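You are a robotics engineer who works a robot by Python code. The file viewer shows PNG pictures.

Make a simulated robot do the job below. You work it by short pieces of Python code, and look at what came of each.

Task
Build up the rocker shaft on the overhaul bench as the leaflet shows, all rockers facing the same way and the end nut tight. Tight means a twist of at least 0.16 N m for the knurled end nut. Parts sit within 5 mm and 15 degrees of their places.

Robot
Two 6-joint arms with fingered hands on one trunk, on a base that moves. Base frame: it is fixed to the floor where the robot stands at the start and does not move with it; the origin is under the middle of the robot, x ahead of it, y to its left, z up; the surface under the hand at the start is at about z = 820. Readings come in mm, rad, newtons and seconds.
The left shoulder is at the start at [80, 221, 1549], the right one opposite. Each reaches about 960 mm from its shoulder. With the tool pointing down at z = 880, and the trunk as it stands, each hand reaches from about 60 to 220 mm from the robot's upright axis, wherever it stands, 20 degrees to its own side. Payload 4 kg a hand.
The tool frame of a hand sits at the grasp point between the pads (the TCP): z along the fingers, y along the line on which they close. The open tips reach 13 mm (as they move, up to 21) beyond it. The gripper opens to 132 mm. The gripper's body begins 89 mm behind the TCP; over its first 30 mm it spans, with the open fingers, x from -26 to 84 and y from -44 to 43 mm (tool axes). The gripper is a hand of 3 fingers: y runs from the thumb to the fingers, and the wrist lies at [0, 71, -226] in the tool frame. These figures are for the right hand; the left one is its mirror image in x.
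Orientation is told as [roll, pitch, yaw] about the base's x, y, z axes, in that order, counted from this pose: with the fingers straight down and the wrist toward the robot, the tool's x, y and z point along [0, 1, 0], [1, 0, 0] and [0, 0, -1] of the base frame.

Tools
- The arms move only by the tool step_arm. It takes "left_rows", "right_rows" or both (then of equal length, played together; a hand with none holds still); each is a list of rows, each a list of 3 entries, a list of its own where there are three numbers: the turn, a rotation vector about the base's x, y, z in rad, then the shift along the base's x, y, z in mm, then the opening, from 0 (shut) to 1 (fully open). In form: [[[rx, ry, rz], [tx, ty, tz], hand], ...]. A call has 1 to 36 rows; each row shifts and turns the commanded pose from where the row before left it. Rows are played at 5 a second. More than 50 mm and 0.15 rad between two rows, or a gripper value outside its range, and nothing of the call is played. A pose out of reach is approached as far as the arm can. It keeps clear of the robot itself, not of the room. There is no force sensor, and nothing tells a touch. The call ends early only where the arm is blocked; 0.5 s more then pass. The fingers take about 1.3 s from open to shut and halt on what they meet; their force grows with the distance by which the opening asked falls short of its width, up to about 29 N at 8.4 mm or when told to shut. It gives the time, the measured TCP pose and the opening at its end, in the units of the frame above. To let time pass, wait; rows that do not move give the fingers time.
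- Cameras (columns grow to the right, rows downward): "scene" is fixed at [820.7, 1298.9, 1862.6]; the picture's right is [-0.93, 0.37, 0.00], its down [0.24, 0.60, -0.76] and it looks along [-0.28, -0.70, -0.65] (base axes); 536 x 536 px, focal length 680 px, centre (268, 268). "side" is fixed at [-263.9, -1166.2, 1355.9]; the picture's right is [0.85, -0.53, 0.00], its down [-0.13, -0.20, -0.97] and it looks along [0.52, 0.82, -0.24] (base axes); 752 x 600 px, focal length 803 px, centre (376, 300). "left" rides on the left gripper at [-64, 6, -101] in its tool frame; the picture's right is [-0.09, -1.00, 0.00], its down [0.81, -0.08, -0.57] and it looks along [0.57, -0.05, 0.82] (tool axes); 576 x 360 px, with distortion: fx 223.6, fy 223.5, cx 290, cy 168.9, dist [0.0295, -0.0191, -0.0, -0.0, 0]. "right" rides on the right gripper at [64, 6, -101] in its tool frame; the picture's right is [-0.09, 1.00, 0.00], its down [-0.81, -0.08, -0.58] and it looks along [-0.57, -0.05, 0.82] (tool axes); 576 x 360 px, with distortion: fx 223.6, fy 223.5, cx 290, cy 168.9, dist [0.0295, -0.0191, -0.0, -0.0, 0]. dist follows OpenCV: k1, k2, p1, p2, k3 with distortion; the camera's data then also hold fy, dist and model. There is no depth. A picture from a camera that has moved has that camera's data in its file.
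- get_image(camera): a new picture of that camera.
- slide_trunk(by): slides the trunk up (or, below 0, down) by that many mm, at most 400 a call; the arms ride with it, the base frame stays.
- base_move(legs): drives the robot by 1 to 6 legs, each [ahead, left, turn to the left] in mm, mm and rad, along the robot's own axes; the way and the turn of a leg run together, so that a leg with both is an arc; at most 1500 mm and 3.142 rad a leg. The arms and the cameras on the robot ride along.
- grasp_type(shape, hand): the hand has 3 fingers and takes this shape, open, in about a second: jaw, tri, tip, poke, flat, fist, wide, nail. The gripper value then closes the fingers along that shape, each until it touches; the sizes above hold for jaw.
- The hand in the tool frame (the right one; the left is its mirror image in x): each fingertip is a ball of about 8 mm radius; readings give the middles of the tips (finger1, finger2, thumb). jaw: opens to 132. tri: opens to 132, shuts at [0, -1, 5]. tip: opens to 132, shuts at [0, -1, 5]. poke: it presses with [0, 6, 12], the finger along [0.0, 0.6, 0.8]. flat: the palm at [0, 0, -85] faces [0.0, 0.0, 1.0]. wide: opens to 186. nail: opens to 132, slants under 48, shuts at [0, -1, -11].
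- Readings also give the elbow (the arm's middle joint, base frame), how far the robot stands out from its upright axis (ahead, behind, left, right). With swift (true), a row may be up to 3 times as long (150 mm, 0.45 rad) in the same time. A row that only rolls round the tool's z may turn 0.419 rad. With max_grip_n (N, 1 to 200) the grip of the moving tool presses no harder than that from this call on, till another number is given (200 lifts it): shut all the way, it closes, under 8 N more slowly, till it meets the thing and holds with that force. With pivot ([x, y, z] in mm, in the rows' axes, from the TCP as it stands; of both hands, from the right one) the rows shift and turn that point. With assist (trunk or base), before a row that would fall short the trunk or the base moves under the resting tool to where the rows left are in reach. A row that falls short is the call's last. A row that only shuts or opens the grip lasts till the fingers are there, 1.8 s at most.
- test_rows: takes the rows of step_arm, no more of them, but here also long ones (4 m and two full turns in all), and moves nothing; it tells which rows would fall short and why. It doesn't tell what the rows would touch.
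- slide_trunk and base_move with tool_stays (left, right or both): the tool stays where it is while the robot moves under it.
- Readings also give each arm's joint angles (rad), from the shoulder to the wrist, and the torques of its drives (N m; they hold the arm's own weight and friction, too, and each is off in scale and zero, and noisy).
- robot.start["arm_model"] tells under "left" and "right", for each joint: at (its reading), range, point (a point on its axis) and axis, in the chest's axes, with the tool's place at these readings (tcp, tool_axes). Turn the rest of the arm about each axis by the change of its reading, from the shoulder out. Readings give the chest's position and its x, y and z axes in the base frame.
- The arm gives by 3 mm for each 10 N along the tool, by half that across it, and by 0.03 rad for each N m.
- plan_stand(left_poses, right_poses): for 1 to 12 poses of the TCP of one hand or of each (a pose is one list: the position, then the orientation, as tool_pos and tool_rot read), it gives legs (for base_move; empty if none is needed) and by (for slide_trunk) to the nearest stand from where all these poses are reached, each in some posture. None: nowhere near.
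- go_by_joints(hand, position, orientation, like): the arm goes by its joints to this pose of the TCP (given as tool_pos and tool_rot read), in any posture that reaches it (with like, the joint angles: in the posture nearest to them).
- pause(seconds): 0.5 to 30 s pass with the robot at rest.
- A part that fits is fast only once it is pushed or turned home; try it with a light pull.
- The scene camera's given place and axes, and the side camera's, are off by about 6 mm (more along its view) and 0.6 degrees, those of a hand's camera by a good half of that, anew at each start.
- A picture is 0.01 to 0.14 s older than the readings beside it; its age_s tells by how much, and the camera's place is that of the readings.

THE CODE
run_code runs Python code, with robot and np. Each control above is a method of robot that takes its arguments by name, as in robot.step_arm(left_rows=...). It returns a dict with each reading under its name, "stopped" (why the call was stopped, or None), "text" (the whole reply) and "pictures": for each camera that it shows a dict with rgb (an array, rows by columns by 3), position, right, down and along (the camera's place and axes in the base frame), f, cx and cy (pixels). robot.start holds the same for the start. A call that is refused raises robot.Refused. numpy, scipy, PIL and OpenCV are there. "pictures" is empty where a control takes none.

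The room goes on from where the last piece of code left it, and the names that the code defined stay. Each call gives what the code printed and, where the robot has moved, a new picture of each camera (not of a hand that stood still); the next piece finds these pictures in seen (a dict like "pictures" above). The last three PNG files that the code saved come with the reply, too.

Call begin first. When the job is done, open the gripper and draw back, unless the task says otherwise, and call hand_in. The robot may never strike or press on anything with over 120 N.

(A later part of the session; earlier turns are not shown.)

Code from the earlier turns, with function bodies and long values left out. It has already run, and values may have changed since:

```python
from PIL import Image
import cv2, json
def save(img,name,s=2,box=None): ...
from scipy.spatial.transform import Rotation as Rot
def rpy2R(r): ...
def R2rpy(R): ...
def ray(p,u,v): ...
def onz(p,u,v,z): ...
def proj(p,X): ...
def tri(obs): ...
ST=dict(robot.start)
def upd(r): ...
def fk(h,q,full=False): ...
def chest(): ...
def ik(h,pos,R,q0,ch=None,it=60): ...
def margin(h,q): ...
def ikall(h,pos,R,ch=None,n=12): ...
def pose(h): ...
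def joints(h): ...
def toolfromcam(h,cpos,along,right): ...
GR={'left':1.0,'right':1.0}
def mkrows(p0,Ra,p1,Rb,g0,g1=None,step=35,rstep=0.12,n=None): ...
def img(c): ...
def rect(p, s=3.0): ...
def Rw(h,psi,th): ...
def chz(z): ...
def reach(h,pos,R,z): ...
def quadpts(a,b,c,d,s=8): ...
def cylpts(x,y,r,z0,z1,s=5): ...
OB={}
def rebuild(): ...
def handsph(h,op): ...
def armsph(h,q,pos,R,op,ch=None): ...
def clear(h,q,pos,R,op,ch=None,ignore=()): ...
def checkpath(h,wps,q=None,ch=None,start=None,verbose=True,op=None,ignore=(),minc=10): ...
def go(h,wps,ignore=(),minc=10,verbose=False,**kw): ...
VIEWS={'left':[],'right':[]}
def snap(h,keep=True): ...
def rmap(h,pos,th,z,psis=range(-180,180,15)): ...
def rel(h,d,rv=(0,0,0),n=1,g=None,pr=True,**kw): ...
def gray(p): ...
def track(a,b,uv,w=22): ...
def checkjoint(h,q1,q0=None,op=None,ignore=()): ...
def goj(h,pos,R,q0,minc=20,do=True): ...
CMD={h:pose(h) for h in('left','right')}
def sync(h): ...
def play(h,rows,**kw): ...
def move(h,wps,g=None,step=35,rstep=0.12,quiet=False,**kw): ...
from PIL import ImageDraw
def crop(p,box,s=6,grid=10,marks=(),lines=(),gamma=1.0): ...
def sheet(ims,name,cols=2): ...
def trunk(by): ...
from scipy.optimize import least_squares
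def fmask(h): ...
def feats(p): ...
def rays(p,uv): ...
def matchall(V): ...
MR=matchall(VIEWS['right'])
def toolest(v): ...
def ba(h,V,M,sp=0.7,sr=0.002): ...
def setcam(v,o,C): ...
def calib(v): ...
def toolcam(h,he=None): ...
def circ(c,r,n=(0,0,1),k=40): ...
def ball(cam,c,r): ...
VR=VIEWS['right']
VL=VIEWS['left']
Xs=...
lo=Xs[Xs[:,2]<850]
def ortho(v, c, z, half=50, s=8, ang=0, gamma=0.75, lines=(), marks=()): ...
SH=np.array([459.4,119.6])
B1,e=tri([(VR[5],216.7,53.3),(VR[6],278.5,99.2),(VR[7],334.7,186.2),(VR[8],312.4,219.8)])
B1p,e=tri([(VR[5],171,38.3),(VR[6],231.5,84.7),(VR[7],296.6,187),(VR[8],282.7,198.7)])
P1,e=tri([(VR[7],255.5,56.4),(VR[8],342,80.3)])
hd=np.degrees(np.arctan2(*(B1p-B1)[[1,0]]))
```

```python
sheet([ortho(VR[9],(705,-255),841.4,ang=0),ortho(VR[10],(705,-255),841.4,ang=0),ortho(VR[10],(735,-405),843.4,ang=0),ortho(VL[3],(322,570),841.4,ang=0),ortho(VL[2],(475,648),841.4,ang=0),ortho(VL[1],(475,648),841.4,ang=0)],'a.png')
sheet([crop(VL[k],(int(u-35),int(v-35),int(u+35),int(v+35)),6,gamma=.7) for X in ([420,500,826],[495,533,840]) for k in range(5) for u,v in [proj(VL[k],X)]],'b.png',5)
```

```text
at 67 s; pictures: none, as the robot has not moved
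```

View /workdir/runs/start0/a.png

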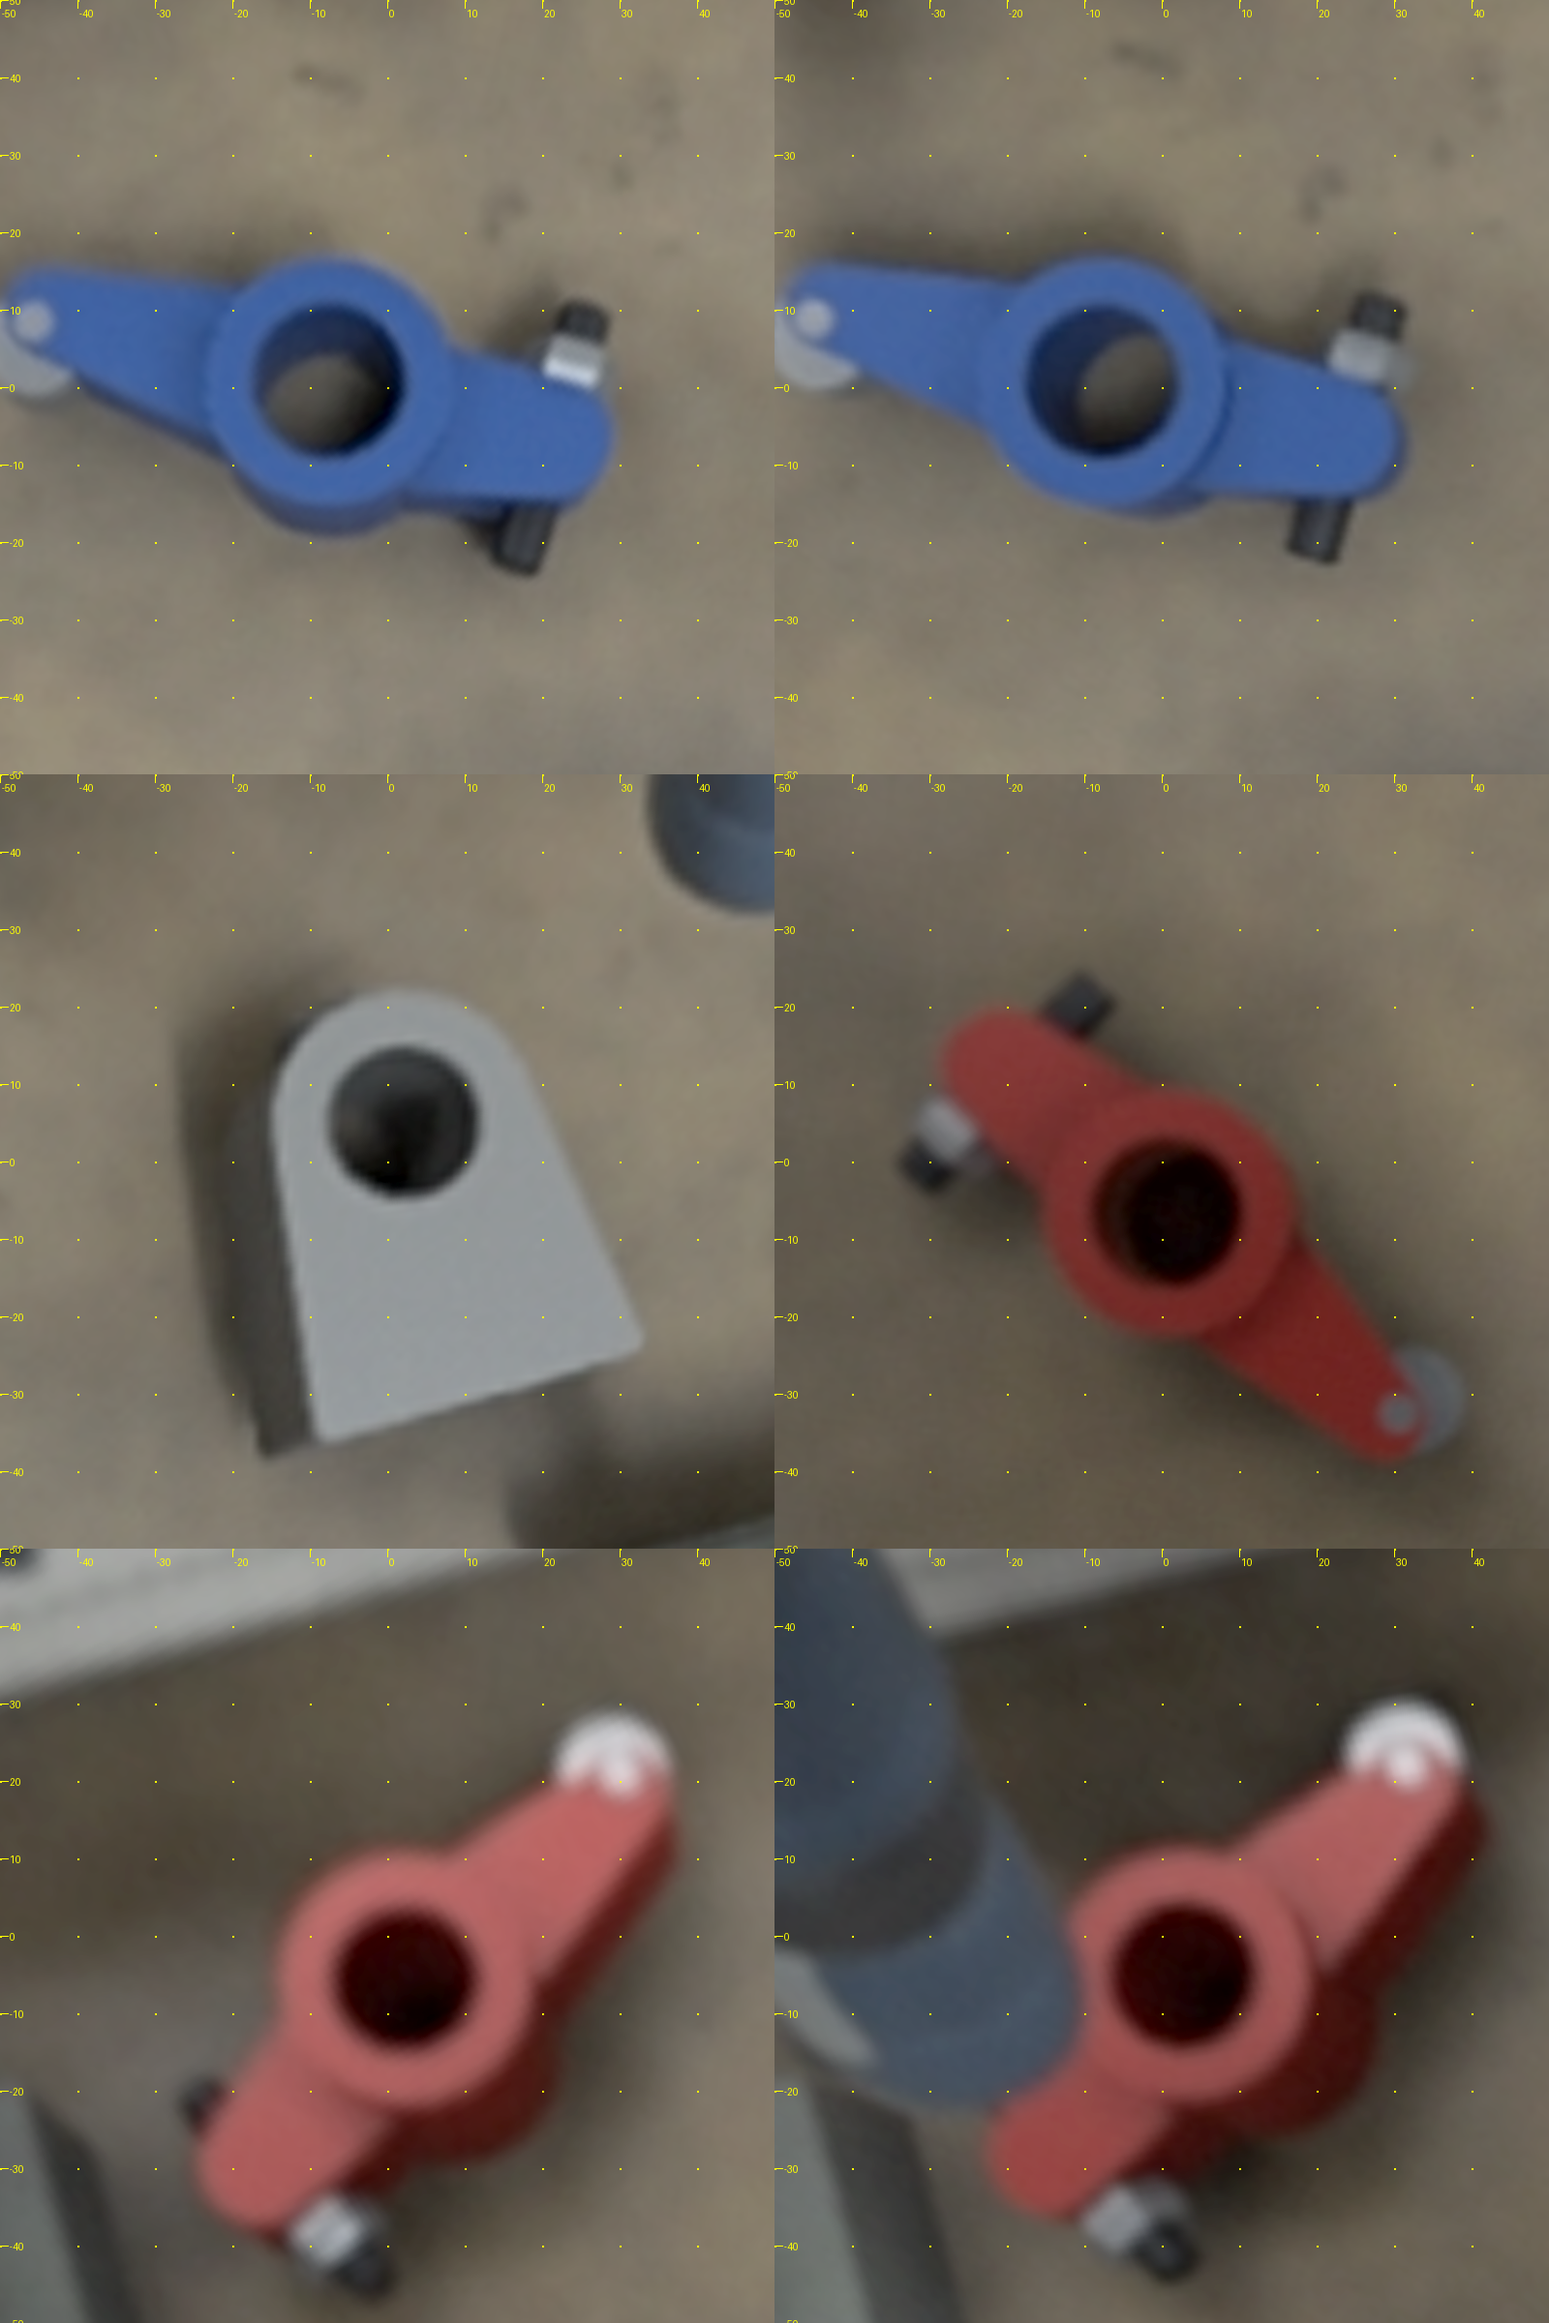

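View /workdir/runs/start0/b.png

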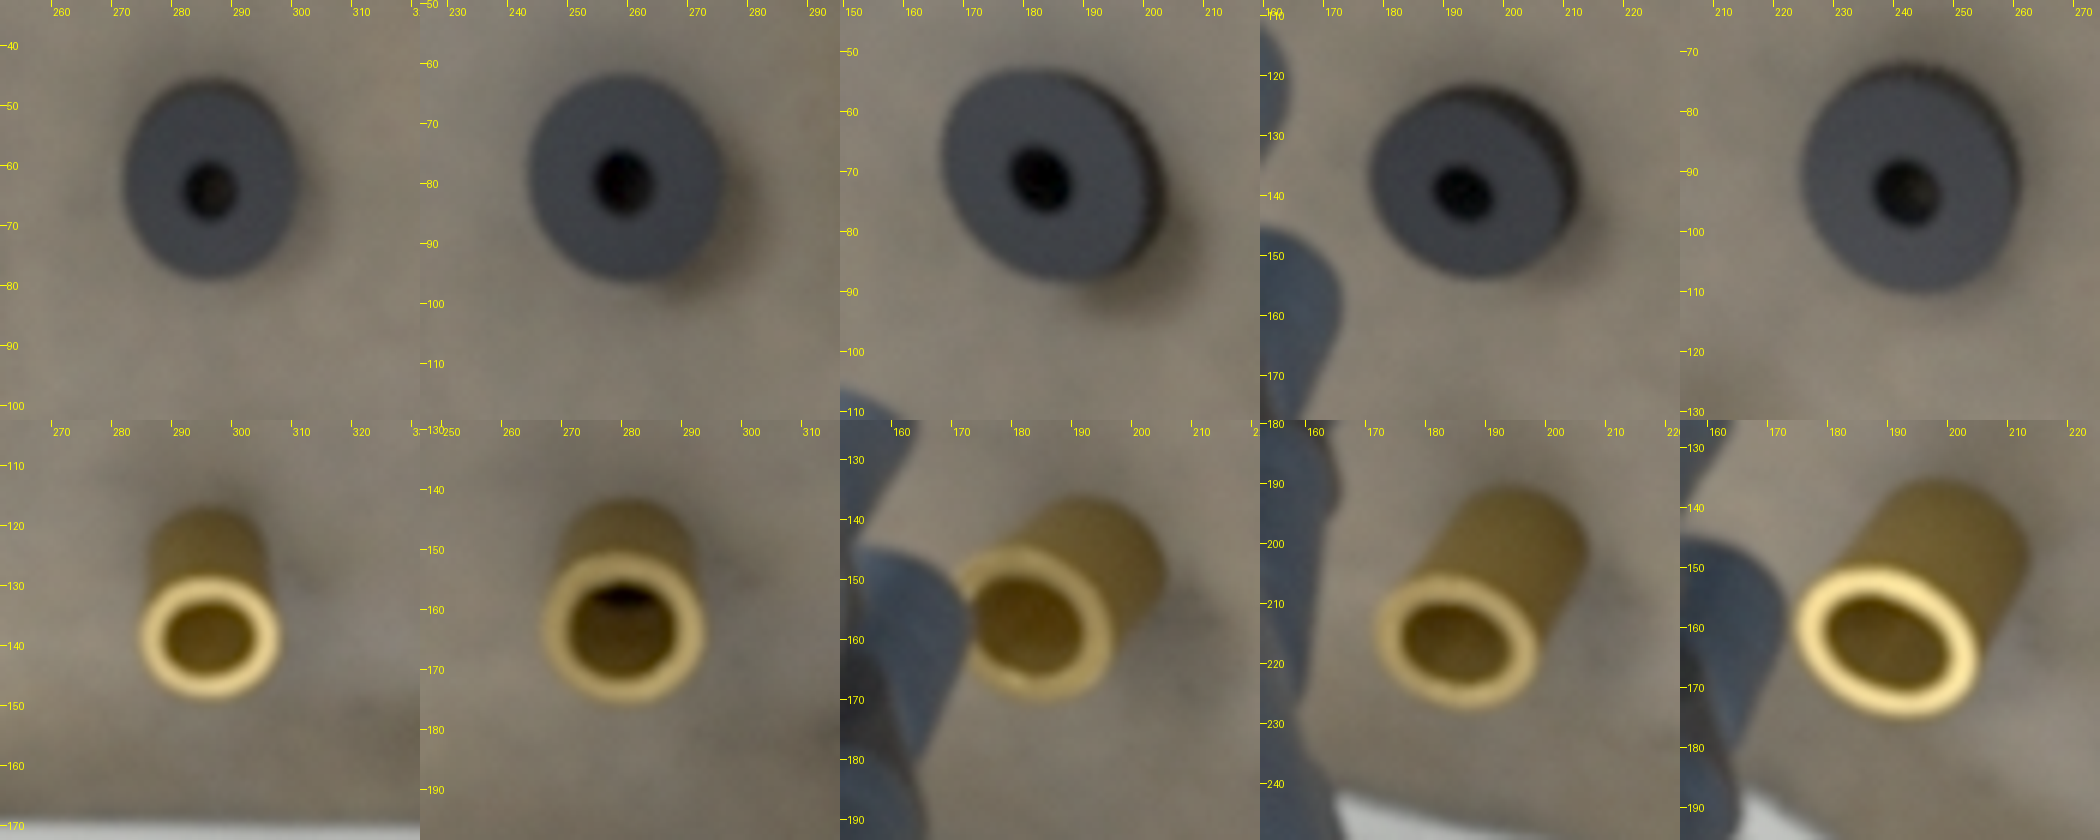

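```python
from scipy.ndimage import map_coordinates, gaussian_filter1d
def arc(cx,cy,r,z,a0=0,a1=360,k=36):
    t=np.radians(np.linspace(a0,a1,k,endpoint=(a1-a0<360)));return np.c_[cx+r*np.cos(t),cy+r*np.sin(t),np.full(k,z)],np.c_[-np.sin(t),np.cos(t),0*t]
def seg(a,b,k=8):
    a=np.array(a,float);b=np.array(b,float);t=np.linspace(0,1,k)[:,None];return a+(b-a)*t,np.tile((b-a)/np.linalg.norm(b-a),(k,1))
DIM=dict(rh=9.75,ro=16,H=22,za=18,xp=39,rp=5,xa=30,ra=8,w=10.5,pr=17.3,pf=36.5,pw=22,PH=24,sr=13,SHt=32,nr=15,nh=4.6,NH=12)
def sil(o,r,z0,z1,k=8):
    a=np.arctan2(o[1],o[0]);b=np.arccos(min(1,r/np.hypot(o[0],o[1])))
    return [seg((r*np.cos(a+s*b),r*np.sin(a+s*b),z0),(r*np.cos(a+s*b),r*np.sin(a+s*b),z1),k) for s in(1,-1)]
def model(kind,o,D=None):
    D=DIM if D is None else D
    av=np.degrees(np.arctan2(o[1],o[0]))
    if kind=='rocker':
        z=D['za'];w=D['w']
        L=[arc(0,0,D['rh'],D['H']),arc(0,0,D['ro'],D['H'],50,130,8),arc(0,0,D['ro'],D['H'],230,310,8),arc(-D['xa'],0,D['ra'],z,120,240,8)]
        for s in(1,-1):
            wp=lambda x:w+(D['rp']-w)*(x-10)/(D['xp']-10);wa=lambda x:w+(D['ra']-w)*(x-10)/(D['xa']-10)
            L+=[seg((17,s*wp(17),z),(32,s*wp(32),z)),seg((-16,s*wa(16),z),(-23,s*wa(23),z),4)]
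        L+=[arc(D['xp'],0,D['rp'],z,-80,-10,4)]
    elif kind=='ped':   # +y toward the foot
        z=D['PH'];L=[arc(0,0,D['rh'],z),arc(0,0,D['pr'],z,180,360,18),seg((-D['pw']+3,D['pf'],z),(D['pw']-3,D['pf'],z),14)]
        for s in(1,-1): L.append(seg((s*D['pr'],0,z),(s*(D['pr']+(D['pw']-D['pr'])*33/36.5),33,z),12))
    elif kind=='spacer':
        L=[arc(0,0,D['rh'],D['SHt']),arc(0,0,D['sr'],D['SHt']),arc(0,0,D['sr'],0,av-55,av+55,10)]+sil(o,D['sr'],4,D['SHt']-4)
    elif kind=='nut':
        L=[arc(0,0,D['nh'],D['NH'],k=18),arc(0,0,D['nr'],D['NH'],av+90,av+270,18),arc(0,0,D['nr'],0,av-60,av+60,12)]
    elif kind=='shaft':  # origin at the shoulder
        L=sil(o,D.get('shr',9.1),-D.get('shl',60),-4,16)+sil(o,D.get('str',4.1),2,10,5)
    return L
def xf(x):  # x: X,Y,Z,yaw,tiltx,tilty
    return np.array(x[:3]),Rot.from_rotvec([x[4],x[5],0]).as_matrix()@Rot.from_rotvec([0,0,x[3]]).as_matrix()
def mpts(kind,v,x,D=None):
    t,R=xf(x);L=model(kind,R.T@(v['position']-t),D)
    return np.vstack([a for a,b in L])@R.T+t,np.vstack([b for a,b in L])@R.T
def mlines(kind,v,x,D=None):
    t,R=xf(x);return [a@R.T+t for a,b in model(kind,R.T@(v['position']-t),D)]
def findedges(v,X,T,rad,thr=4):
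    uv=proj(v,X);tv=proj(v,X+0.2*T)-uv;tv/=np.linalg.norm(tv,axis=1)[:,None]+1e-9;nv=np.c_[-tv[:,1],tv[:,0]]
    s=np.arange(-rad-1.5,rad+1.51,0.25);im=v['rgb'].astype(float);prof=0
    for k in(-1,0,1):
        Pp=uv[:,None]+s[None,:,None]*nv[:,None]+k*0.7*tv[:,None]
        prof=prof+np.stack([map_coordinates(im[...,c],[Pp[...,1],Pp[...,0]],order=1,mode='nearest') for c in range(3)],-1)/3
    g=np.linalg.norm(gaussian_filter1d(prof,2.5,axis=1,order=1),axis=2)*4
    pk=(g>=np.roll(g,1,1))&(g>=np.roll(g,-1,1))&(np.abs(s)<=rad)
    sc=np.where(pk,np.minimum(g,30)*np.exp(-.5*(s/(rad*.7))**2),0);i=sc.argmax(1);n=np.arange(len(X));i=np.clip(i,1,len(s)-2)
    a,b,c=g[n,i-1],g[n,i],g[n,i+1];off=s[i]+0.25*np.clip(.5*(a-c)/(a-2*b+c-1e-9),-1,1)
    w=(sc[n,i]>0)*(b>thr)*np.minimum(b/15,1)*(uv[:,0]>3)*(uv[:,0]<im.shape[1]-4)*(uv[:,1]>3)*(uv[:,1]<im.shape[0]-4)
    if v.get('occ') is not None:
        w=w*(v['occ'][np.clip(uv[:,1].astype(int),0,359),np.clip(uv[:,0].astype(int),0,575)]==0)
    return uv+off[:,None]*nv,nv,w
def fit(kind,V,x0,free=(0,1,3),dims=(),rads=(5,3,2,1.5),prior=None,pr=True,D0=None):
    x=np.array(list(x0)+[0]*(6-len(x0)),float);D=dict(DIM);D.update(D0 or {});free=list(free);xs=x.copy()
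    def unpack(y):
        x2=x.copy();x2[free]=y[:len(free)];D2=dict(D);D2.update(zip(dims,y[len(free):]));return x2,D2
    for rad in rads:
        E=[findedges(v,*mpts(kind,v,x,D),rad) for v in V]
        def res(y):
            x2,D2=unpack(y)
            r=np.concatenate([((proj(v,mpts(kind,v,x2,D2)[0])-e[0])*e[1]).sum(1)*e[2] for v,e in zip(V,E)])
            if prior: r=np.r_[r,[0.3*(x2[k]-xs[k])/s for k,s in prior.items()]]
            return r
        s=least_squares(res,np.r_[x[free],[D[k] for k in dims]],loss='cauchy' if rad<=2 else 'soft_l1',f_scale=0.4,x_scale=[1 if k<3 else .03 for k in free]+[1]*len(dims),diff_step=None)
        x,D=unpack(s.x)
    w=np.concatenate([e[2] for e in E]);r=np.abs(s.fun[:len(w)][w>0]/w[w>0])
    if pr: print(kind,'xyz',x[:3],'yaw/tilt',np.degrees(x[3:]),{k:round(D[k],2) for k in dims},'med %.2f inl %d/%d'%(np.median(r),(r<.6).sum(),len(w)))
    return x
def overlay(v,items,s=5,half=55,c=None,gamma=.75):
    L=[proj(v,l) for kind,x in items for l in mlines(kind,v,x)]
    u,w=proj(v,c) if c is not None else np.vstack(L).mean(0)
    return crop(v,(int(u-half),int(w-half),int(u+half),int(w+half)),s,grid=20,lines=L,gamma=gamma)
rd=np.radians
PT={}
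PT['b1']=fit('rocker',VR[5:9],[503.4,-50.5,819.4,rd(-44)],free=(0,1,2,3),dims=('rh','ro','za','xp','rp','xa','ra','w'))
PT['b2']=fit('rocker',VR[9:11],[706,-247.3,819.4,rd(75)],free=(0,1,2,3),dims=('rh','ro'))
PT['p1']=fit('ped',VR[7:9],[470.3,-189.3,819.4,rd(114)],free=(0,1,2,3),dims=('rh','pr','pf','pw'))
PT['p2']=fit('ped',VR[10:11],[740.2,-407,819.4,rd(107)],dims=('rh','pr','pf','pw'))
PT['r2']=fit('rocker',VL[3:5],[315.5,569.3,819.4,rd(-134)],free=(0,1,2,3),dims=('rh','ro'))
PT['r1']=fit('rocker',VL[0:5],[470,645.5,819.4,rd(-49.5)],free=(0,1,2,3),dims=('rh','ro'))
N,e=tri([(VL[0],286.5,64.3),(VL[1],259.3,79.7),(VL[2],183,71.3),(VL[3],193.2,139.7),(VL[4],242.3,93.7)]);print(N,e)
SP,e=tri([(VL[0],296.3,139),(VL[1],280.2,163.2),(VL[3],185.2,216.5),(VL[4],190,162.5)]);print(SP,e)
PT['nut']=fit('nut',VL[:5],[N[0],N[1],N[2]-12],free=(0,1,2),dims=('nr','nh','NH'))
PT['sp']=fit('spacer',VL[:5],[SP[0],SP[1],SP[2]-32],free=(0,1,2),dims=('rh','sr','SHt'))
DIM.update(shr=9.1,shl=60)
DIM['str']=4.1
PT['sh']=fit('shaft',[VR[k] for k in(0,1,3,4)],[459.4,119.6,1013.5],free=(0,1),dims=('shr','str'))
```

```text
rocker xyz [503.57 -50.27 819.29] yaw/tilt [-42.96   0.     0.  ] {'rh': np.float64(9.86), 'ro': np.float64(16.04), 'za': np.float64(16.96), 'xp': np.float64(38.61), 'rp': np.float64(5.94), 'xa': np.float64(29.83), 'ra': np.float64(8.19), 'w': np.float64(10.64)} med 0.13 inl 324/352
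rocker xyz [ 705.66 -247.46  820.08] yaw/tilt [75.25  0.    0.  ] {'rh': np.float64(9.82), 'ro': np.float64(15.94)} med 0.12 inl 152/176
ped xyz [ 470.37 -189.03  819.72] yaw/tilt [115.23   0.     0.  ] {'rh': np.float64(9.86), 'pr': np.float64(17.0), 'pf': np.float64(36.93), 'pw': np.float64(22.34)} med 0.09 inl 177/184
ped xyz [ 740.01 -407.18  819.4 ] yaw/tilt [106.06   0.     0.  ] {'rh': np.float64(9.79), 'pr': np.float64(17.07), 'pf': np.float64(36.98), 'pw': np.float64(22.37)} med 0.05 inl 92/92
rocker xyz [315.51 569.7  817.32] yaw/tilt [-132.85    0.      0.  ] {'rh': np.float64(9.67), 'ro': np.float64(15.97)} med 0.16 inl 141/176
rocker xyz [470.49 646.39 817.11] yaw/tilt [-43.69   0.     0.  ] {'rh': np.float64(9.27), 'ro': np.float64(16.44)} med 0.11 inl 376/440
[414.91 497.44 830.86] [0.13804512694881435, 0.10490325417389333, 0.1257839091272376, 0.17700061623213378, 0.12331638842487645]
[490.49 530.41 848.85] [0.23908229151480923, 0.2553044658687867, 0.1010608411506365, 0.18123442644772658]
nut xyz [415.12 497.6  818.18] yaw/tilt [0. 0. 0.] {'nr': np.float64(15.51), 'nh': np.float64(4.86), 'NH': np.float64(12.34)} med 0.09 inl 239/240
spacer xyz [490.41 530.59 817.77] yaw/tilt [0. 0. 0.] {'rh': np.float64(9.63), 'sr': np.float64(13.93), 'SHt': np.float64(31.53)} med 0.18 inl 446/490
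shaft xyz [ 459.35  119.75 1013.5 ] yaw/tilt [0. 0. 0.] {'shr': np.float64(9.86), 'str': np.float64(4.59)} med 0.19 inl 154/168
at 67 s; pictures: none, as the robot has not moved
```

```python
DIM.update(rh=9.85,ro=16,za=17,xp=38.6,rp=5.9,xa=29.8,ra=8.2,w=10.6,pr=17,pf=37,pw=22.3,nr=15.5,nh=4.9,NH=12,sr=14,SHt=31,shr=9.6)
DIM['str']=4.6
for k in OB: OB[k]=OB[k]+[-11,-19,0]
OB['shaft']=np.vstack([cylpts(*SH,9.6,820,1014,3),cylpts(*SH,4.6,1010,1025,3)])
fx=np.array([np.cos(rd(15)),np.sin(rd(15)),0]);fy=np.array([-fx[1],fx[0],0]);Z=np.array([0,0,1.]);S0=np.r_[SH,0]
OB['post']=np.vstack([quadpts(S0+fx*a-fy*16+Z*820,S0+fx*a+fy*16+Z*820,S0+fx*a+fy*16+Z*999,S0+fx*a-fy*16+Z*999,3) for a in(37.5,41.5,45.5)])
print('plate corners',[ (np.round((onz(VR[5],u,v,828)-S0)@np.array([fx,fy]).T,1)) for u,v in((333,96),(258,152),(389,170))])
print('oil BR',onz(VR[5],132,92,820),'gear',tri([(VR[7],363,64),(VR[8],398,144)]),onz(VR[7],352,65,835))
print('drum plate',onz(VR[7],148,148,828),onz(VR[10],250,47,828),onz(VR[10],422,12,828),'rack',onz(VR[10],170,62,830),onz(VR[10],10,100,830),'cluleaf',onz(VR[10],170,197,821),onz(VR[10],400,165,821))
print('rack2 (T) corners',onz(VL[1],435,117,835),onz(VL[1],440,150,835), 'rockleaf',onz(VL[0],202,170,820),onz(VL[0],475,173,820))
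go('right',[([600,-200,980],Rw('right',40,0)),([500,-80,1000],Rw('right',80,10))],verbose=True)
for sh in('tri','tip','nail','jaw'):
    r=upd(robot.grasp_type(shape=sh,hand='right'));GR['right']=1.0
    print(sh,ST['right_fingertips'],ST['right_opening'])
    o=[]
    for g in(0.4,0.24,0.12):
        rel('right',[0,0,0],g=g,pr=False);print('   ',g,ST['right_fingertips'],ST['right_opening'])
        if g==.24: globals()['im_'+sh]=img('right');globals()['sd_'+sh]=img('side')
u,v=proj(sd_jaw,pose('right')[0]+[11,19,0]).astype(int)
sheet([crop(globals()['im_'+s],(190,90,390,330),2,grid=0) for s in('tri','tip','nail','jaw')]+[crop(globals()['sd_'+s],(u-50,v-95,u+50,v+25),4,grid=0) for s in('tri','tip','nail','jaw')],'a.png',4)
```

```text
plate corners [array([-58.1, -69.6]), array([ 55.9, -69.8]), array([-59.3,  68.3])]
oil BR [617.57 -56.12 820.  ] gear (array([ 403.03, -116.73,  805.58]), [1.5111196938220361, 1.5111196938220732]) [ 417.11 -126.64  835.  ]
drum plate [ 614.71 -214.63  828.  ] [ 660.44 -361.24  828.  ] [ 620.37 -210.78  828.  ] rack [ 680.35 -437.71  830.  ] [ 731.39 -615.29  830.  ] cluleaf [ 842.78 -464.87  821.  ] [ 768.49 -182.09  821.  ]
rack2 (T) corners [418.61 677.71 835.  ] [451.11 699.3  835.  ] rockleaf [603.05 410.53 820.  ] [493.71 819.89 820.  ]
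  wp [ 600. -200.  980.] [-0.16  0.33  0.    1.7  -0.59 -1.61 -2.26] err 0.000 mg 0.39 {}
  wp [ 500.  -80. 1000.] [-0.33  0.06  0.    2.12 -0.19 -1.48 -2.63] err 0.000 mg 0.37 {}
  ok True min margin 0.37 max jump 0.16
right at [ 498.4  -83.3 1000.1] err [-1.6 -3.3  0.1] aerr [-5. -6. -2.] open 131.9 t 69.8
tri [[11.8, 73.9, 5.0], [-12.2, 74.0, 4.6], [0.4, -75.2, 3.9]] 131.9
    0.4 [[11.5, 33.5, 5.3], [-12.1, 33.9, 4.4], [-0.3, -34.9, 4.2]] 52.4
    0.24 [[11.9, 23.6, 5.2], [-11.6, 22.7, 4.8], [0.2, -24.7, 3.9]] 30.6
    0.12 [[11.5, 13.9, 5.2], [-11.7, 13.9, 4.8], [-0.4, -14.7, 3.1]] 16.1
tip [[12.5, 71.7, 6.7], [-11.6, 71.5, 5.9], [-0.7, -73.4, 4.5]] 131.6
    0.4 [[12.6, 33.5, 4.9], [-12.1, 35.2, 5.7], [-0.2, -34.8, 4.0]] 51.5
    0.24 [[11.7, 22.4, 4.8], [-12.1, 23.0, 5.0], [0.0, -25.4, 4.5]] 32.1
    0.12 [[12.2, 15.0, 6.1], [-11.8, 16.6, 5.0], [-0.2, -16.7, 4.3]] 15.0
nail [[12.3, 72.1, 5.3], [-11.1, 74.1, 6.6], [-0.2, -74.0, 4.4]] 132.2
    0.4 [[12.0, 32.5, -6.6], [-12.1, 30.6, -8.5], [0.4, -31.7, -8.1]] 53.4
    0.24 [[12.1, 23.2, -10.7], [-11.9, 23.1, -11.6], [0.8, -23.9, -11.9]] 30.9
    0.12 [[12.0, 16.0, -11.8], [-11.8, 15.0, -11.1], [0.8, -16.8, -11.6]] 16.2
jaw [[12.5, 71.7, 5.7], [-12.0, 71.8, 5.7], [0.2, -74.7, 4.8]] 131.3
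    0.4 [[12.4, 34.6, 5.4], [-11.5, 33.1, 4.9], [0.3, -34.8, 4.0]] 52.9
    0.24 [[12.1, 23.1, 5.2], [-12.4, 22.6, 5.1], [0.5, -23.5, 3.9]] 30.2
    0.12 [[11.4, 16.4, 5.9], [-11.6, 15.4, 5.3], [-0.2, -16.8, 3.7]] 14.4
at 92 s; pictures: scene, right, side, a.png
```

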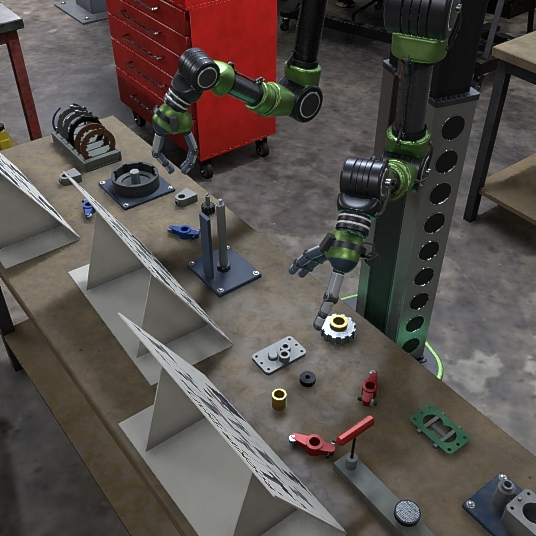

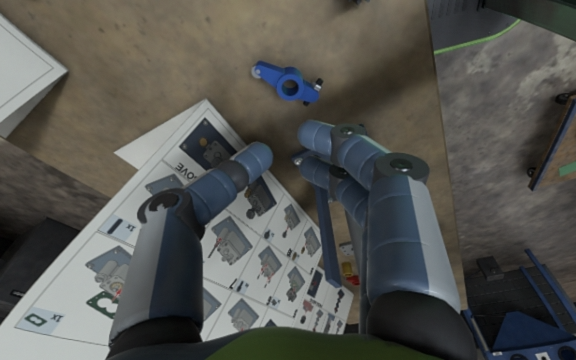

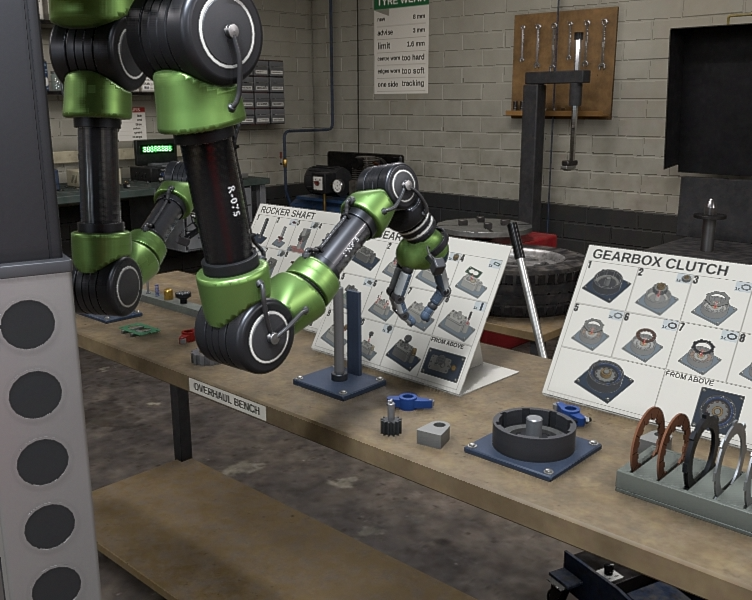

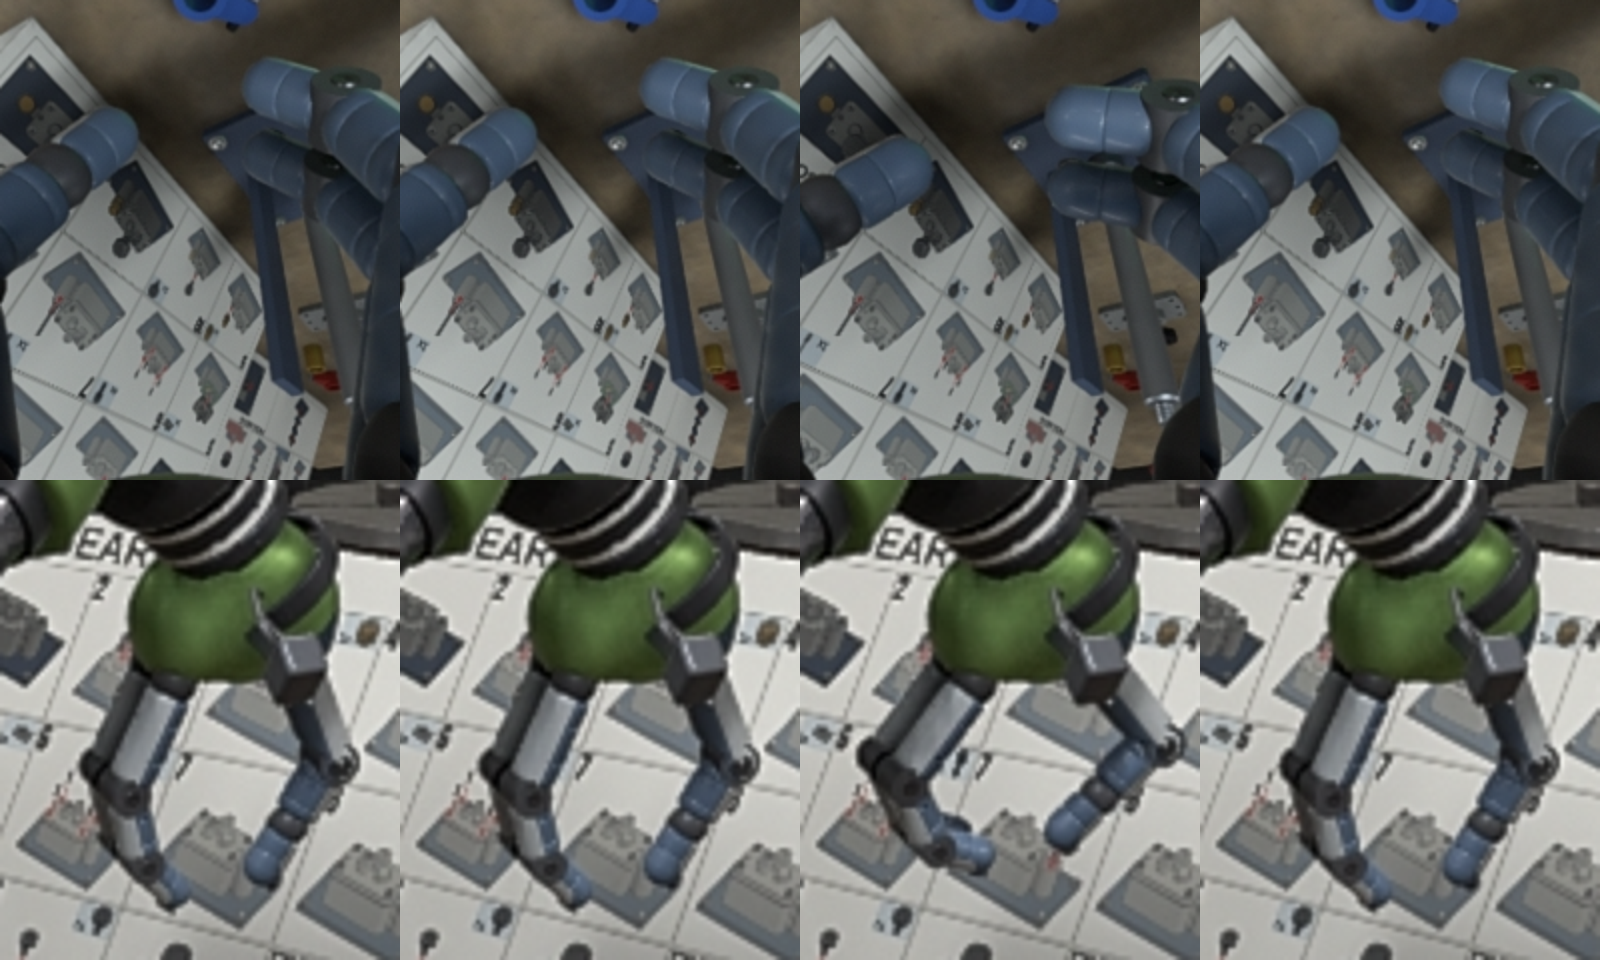

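```python
OB['gear']=cylpts(417,-127,14,820,873)
OB['plate']=quadpts(S0-fx*59-fy*70+Z*829,S0+fx*57-fy*70+Z*829,S0+fx*57+fy*69+Z*829,S0-fx*59+fy*69+Z*829,5)
OB['drum']=np.vstack([cylpts(582,-302,58,820,866),quadpts((616,-213,828),(660,-361,828),(545,-392,828),(503,-243,828))])
OB['rack']=np.vstack([quadpts((570,-467,z),(682,-436,z),(740,-645,z),(630,-675,z)) for z in (825,835,845)]+[quadpts((595,-470,z),(672,-448,z),(728,-645,z),(650,-665,z)) for z in (860,880,900,915)])
OB['rack2']=quadpts((418,677,836),(453,690,836),(380,960,836),(345,950,836),5)
rebuild()
def handsph(h,op):
    s=1 if h=='right' else -1; L=[]
    w=op/2+8; k=np.interp(op,[0,30,132],[44,53,64]); zk=np.interp(op,[0,30,132],[-43,-45,-48])
    for x,sy in((12,1),(-12,1),(0,-1)):
        for t in np.linspace(0,1,7): L.append([x,sy*(w*(1-t)+k*t+4*np.sin(np.pi*t)),5*(1-t)+zk*t,9+3*t])
        for t in np.linspace(.2,1,5): L.append([x,sy*(k*(1-t)+30*t),zk*(1-t)-92*t,12])
    L+=[[0,-18,-114,29],[0,18,-114,29],[0,10,-140,36],[64*s,6,-108,24],[40*s,6,-118,22],[0,35,-180,42],[0,71,-226,45]]
    return np.array(L)
STG=np.array([400,275.])
for z in(1480,1520):
    rmap('left',[315,570,838],0,z,range(30,61,15))
    rmap('left',[470,646,838],0,z-120,range(120,151,15));rmap('left',[470,646,838],15,z-120,range(120,151,15))
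    rmap('left',[400,275,838],0,z,range(30,106,15))
    rmap('right',[400,275,838],24,z,range(30,106,15))
    rmap('right',[459,120,1050],24,z,range(45,76,15))
    rmap('left',[375,205,990],40,z,range(-60,-14,15))
```

```text
l [315, 570, 838] th 0 z 1480  30:0.64(-1.8) 45:0.47(-1.6) 60:0.32(-1.4)
l [470, 646, 838] th 0 z 1360 
l [470, 646, 838] th 15 z 1360 
l [400, 275, 838] th 0 z 1480  30:0.10(-1.1)
r [400, 275, 838] th 24 z 1480  30:0.51(-0.6) 45:0.64(-0.8) 60:0.74(-1.1) 75:0.79(-1.4) 90:0.85(-1.7) 105:0.86(-2.1)
r [459, 120, 1050] th 24 z 1480  45:0.29(-1.6) 60:0.46(-1.8) 75:0.57(-2.1)
l [375, 205, 990] th 40 z 1480  -60:0.08(-2.9) -45:0.22(-2.4) -30:0.21(-1.6) -15:0.22(-1.1)
l [315, 570, 838] th 0 z 1520  30:0.73(-1.7) 45:0.57(-1.5) 60:0.42(-1.3)
l [470, 646, 838] th 0 z 1400 
l [470, 646, 838] th 15 z 1400  120:0.08(-0.1)
l [400, 275, 838] th 0 z 1520  30:0.20(-1.1) 45:0.08(-0.9)
r [400, 275, 838] th 24 z 1520  45:0.58(-0.7) 60:0.74(-1.0) 75:0.79(-1.2) 90:0.85(-1.6) 105:0.91(-2.1)
r [459, 120, 1050] th 24 z 1520  45:0.38(-1.5) 60:0.55(-1.7) 75:0.64(-2.0)
l [375, 205, 990] th 40 z 1520  -60:0.00(-3.0) -45:0.34(-2.4) -30:0.33(-1.5) -15:0.34(-1.0)
at 92 s; pictures: none, as the robot has not moved
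```

```python
def grip(h,g,**kw):
    r=rel(h,[0,0,0],g=g,pr=False,**kw);print(h,'open',ST[h+'_opening'],ST[h+'_fingertips']);return r
def occ(v):
    m=np.zeros((360,576),np.uint8);cam=toolcam(v['h'])
    for k,c in enumerate(v['tips']):
        sy=1 if k<2 else -1;w=abs(c[1]);kk=np.interp(w*2-16,[0,30,132],[44,53,64])
        for t in np.linspace(0,1,10):
            cc=np.array([c[0],sy*(w*(1-t)+kk*t+4*np.sin(np.pi*t)),c[2]*(1-t)-45*t])
            cv2.fillPoly(m,[ball(cam,cc,10.3+3*t).round().astype(np.int32)],1)
    m[325:]=1
    return m
def snap(h,keep=False):
    p=img(h);p['tool']=pose(h);p['q']=joints(h);p['tips']=np.array(ST[h+'_fingertips']);p['h']=h
    calib(p);p['occ']=occ(p)
    if keep: VIEWS[h].append(p)
    return p
trunk(70)
GC=np.array([0,0.8,4.6])
def tcp_for(c,R,gc=GC): return np.array(c,float)-R@gc
x=PT['r2'];R=Rw('left',np.degrees(x[3])+180,20)
tg=tcp_for([x[0],x[1],819.6+14],R)
checkpath('left',[(tg+[0,0,120],R),(tg,R),(tg+[0,0,70],R),(np.r_[STG,910],Rw('left',45,20)),(np.r_[STG,838],Rw('left',45,20))],op=52,minc=-5)
```

```text
trunk [0.8, 1.1, 1498.1] None [ 399.3  451.5 1077.3] [ 499.1  -83.4 1069. ]
  wp [314. 569. 958.] [ 0.8  -0.11  0.    1.93 -0.71 -1.51 -1.49] err 0.000 mg 0.50 {}
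  wp [314. 569. 838.] [ 0.8  -0.09  0.    1.56 -0.75 -1.25 -1.25] err 0.000 mg 0.76 {'bench': 0}
  wp [314. 569. 908.] [ 0.8  -0.11  0.    1.79 -0.72 -1.4  -1.4 ] err 0.000 mg 0.61 {'bench': 14}
  wp [400. 275. 910.] [-0.16 -0.16  0.    1.84 -0.72 -2.01 -0.71] err 0.029 mg 0.00 {'hub': 42, 'cover': 46}
  wp [400. 275. 838.] [-0.16 -0.14  0.    1.61 -0.66 -1.87 -0.57] err 0.000 mg 0.14 {'shaft': 26, 'plate': 41, 'bench': 0}
  ok False min margin 0.00 max jump 0.07
at 93 s; pictures: scene, right, left, side
```

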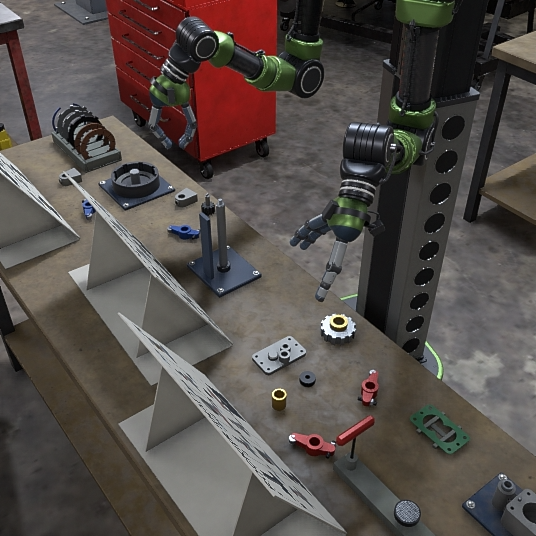

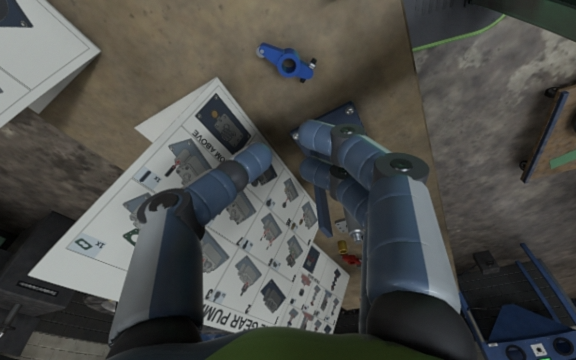

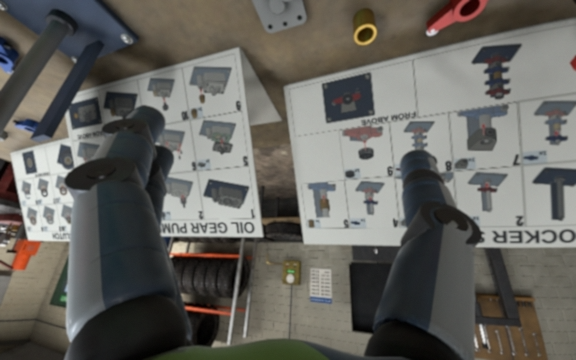

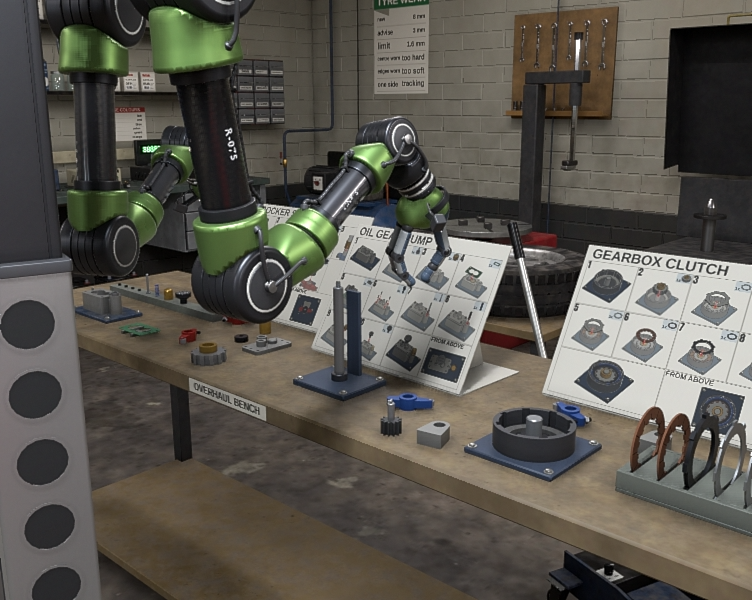

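```python
STG=np.array([405,300.])
rmap('left',[405,300,900],20,1498,[20,30]);rmap('right',[405,300,838],24,1498,[20,30])
grip('left',0.9)
for w in (([420,300,960],Rw('left',-20,10)),([430,240,930],Rw('left',-50,15)),([390,230,990],Rw('left',-45,35)),([430,330,900],Rw('left',0,-5)),([400,470,910],Rw('left',10,0))):
    go('left',[w]);snap('left',True)
go('left',[(tg+[0,0,90],R)]);snap('left',True)
grip('left',0.42)
go('left',[(tg+[0,0,45],R)]);v=snap('left',True)
print(len(VIEWS['left']))
```

```text
l [405, 300, 900] th 20 z 1498  20:0.38(-1.1) 30:0.24(-1.0)
r [405, 300, 838] th 24 z 1498 
left open 119.5 [[-12.0, 67.7, 6.1], [12.6, 67.2, 6.5], [0.9, -68.2, 4.8]]
left at [421.1 300.9 962.1] err [1.1 0.9 2.1] aerr [ 1. -3. -3.] open 118.9 t 96.7
left at [430.6 241.3 931.3] err [0.6 1.3 1.3] aerr [ 1. -7. -4.] open 118.9 t 98.4
NOTE ["left hand out of reach, approached as far as the arm can: row 3 (row 3: the arm would meet the robot's body; short by 17.0 mm and 0.087 rad)"]
STOPPED/SHORT None [  9.1   3.  -13.4]
Traceback (most recent call last):
  File "code38", line 6, in <module>
    go('left',[w]);snap('left',True)
    ~~^^^^^^^^^^^^
  File "code10", line 82, in go
    return move(h,wps,**kw)
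  File "code21", line 23, in move
    r=play(h,rows,**kw)
  File "code21", line 16, in play
    print('STOPPED/SHORT',r['stopped'],pose(h)[0]-p);sync(h);raise RuntimeError('stopped')
                                                             ^^^^^^^^^^^^^^^^^^^^^^^^^^^^^
RuntimeError: stopped
at 100 s; pictures: scene, left, side
```

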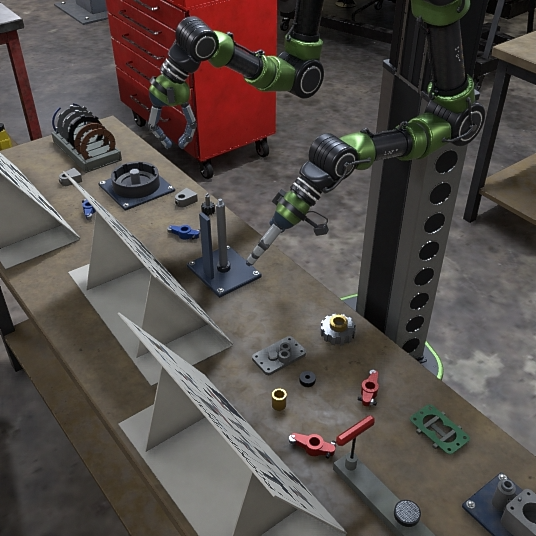

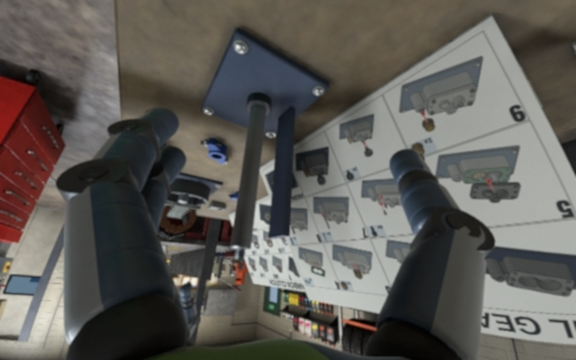

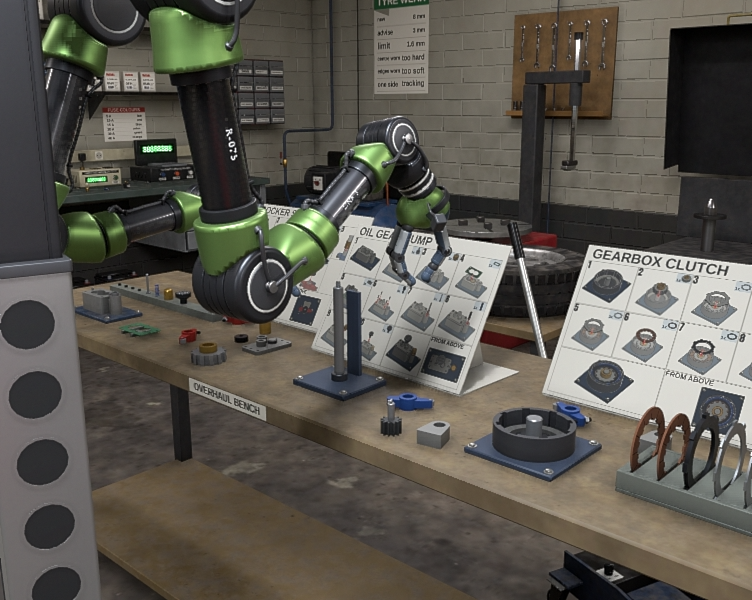

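```python
print(ST['left_elbow'],joints('left'))
snap('left',True)
def allrows(h,wps,step=35,rstep=0.12,g=None):
    p,R=CMD[h];rows=[]
    for w in wps:
        p1=np.array(w[0],float);R1=R if w[1] is None else w[1]
        rows+=mkrows(p,R,p1,R1,GR[h] if g is None else g,step=step,rstep=rstep);p,R=p1,R1
    return rows
def trows(h,wps):
    rows=allrows(h,wps)
    if len(rows)>36: rows=allrows(h,wps,70,0.25)
    t=robot.test_rows(**{h+'_rows':rows[:36]})['text']
    return ('short' not in t),t.split('\n')[0]
def go(h,wps,ignore=(),minc=10,verbose=False,do=True,**kw):
    wps=[(np.array(a,float),b) for a,b in wps]
    op=max(ST[h+'_opening'],132*kw.get('g',0)) if kw.get('g') is not None else None
    ok,mm,q=checkpath(h,wps,ignore=ignore,minc=minc,verbose=verbose,op=op)
    if not ok:
        if not verbose: checkpath(h,wps,ignore=ignore,minc=minc,op=op)
        raise RuntimeError('path not ok')
    ok,t=trows(h,wps)
    if not ok: print(t);raise RuntimeError('would fall short')
    if do: return move(h,wps,**kw)
for w in (([430,330,905],Rw('left',0,-5)),([400,470,915],Rw('left',10,0))):
    go('left',[w]);snap('left',True)
go('left',[(tg+[0,0,90],R)]);snap('left',True)
grip('left',0.42)
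go('left',[(tg+[0,0,45],R)]);v=snap('left',True)
print(len(VIEWS['left']))
```

```text
[-70.1, 187.3, 1154.9] [ 0.23 -0.51  0.    2.25  0.   -0.88 -2.42]
left at [428.5 331.2 903. ] err [-1.5  1.2 -2. ] aerr [-6.  5. -2.] open 118.9 t 102.7
left at [399.8 471.7 915. ] err [-0.2  1.7  0. ] aerr [-4. -2.  1.] open 118.9 t 104.3
left at [313.5 569.1 926.3] err [-0.36  0.01 -1.62] aerr [-1. -3. -7.] open 118.9 t 106.2
left open 54.4 [[-11.6, 36.0, 5.0], [11.7, 36.0, 4.7], [0.7, -34.5, 3.9]]
left at [311.9 569.6 883.4] err [-1.96  0.51  0.48] aerr [-0. -1. -7.] open 55.8 t 108.5
12
at 109 s; pictures: scene, left, side
```

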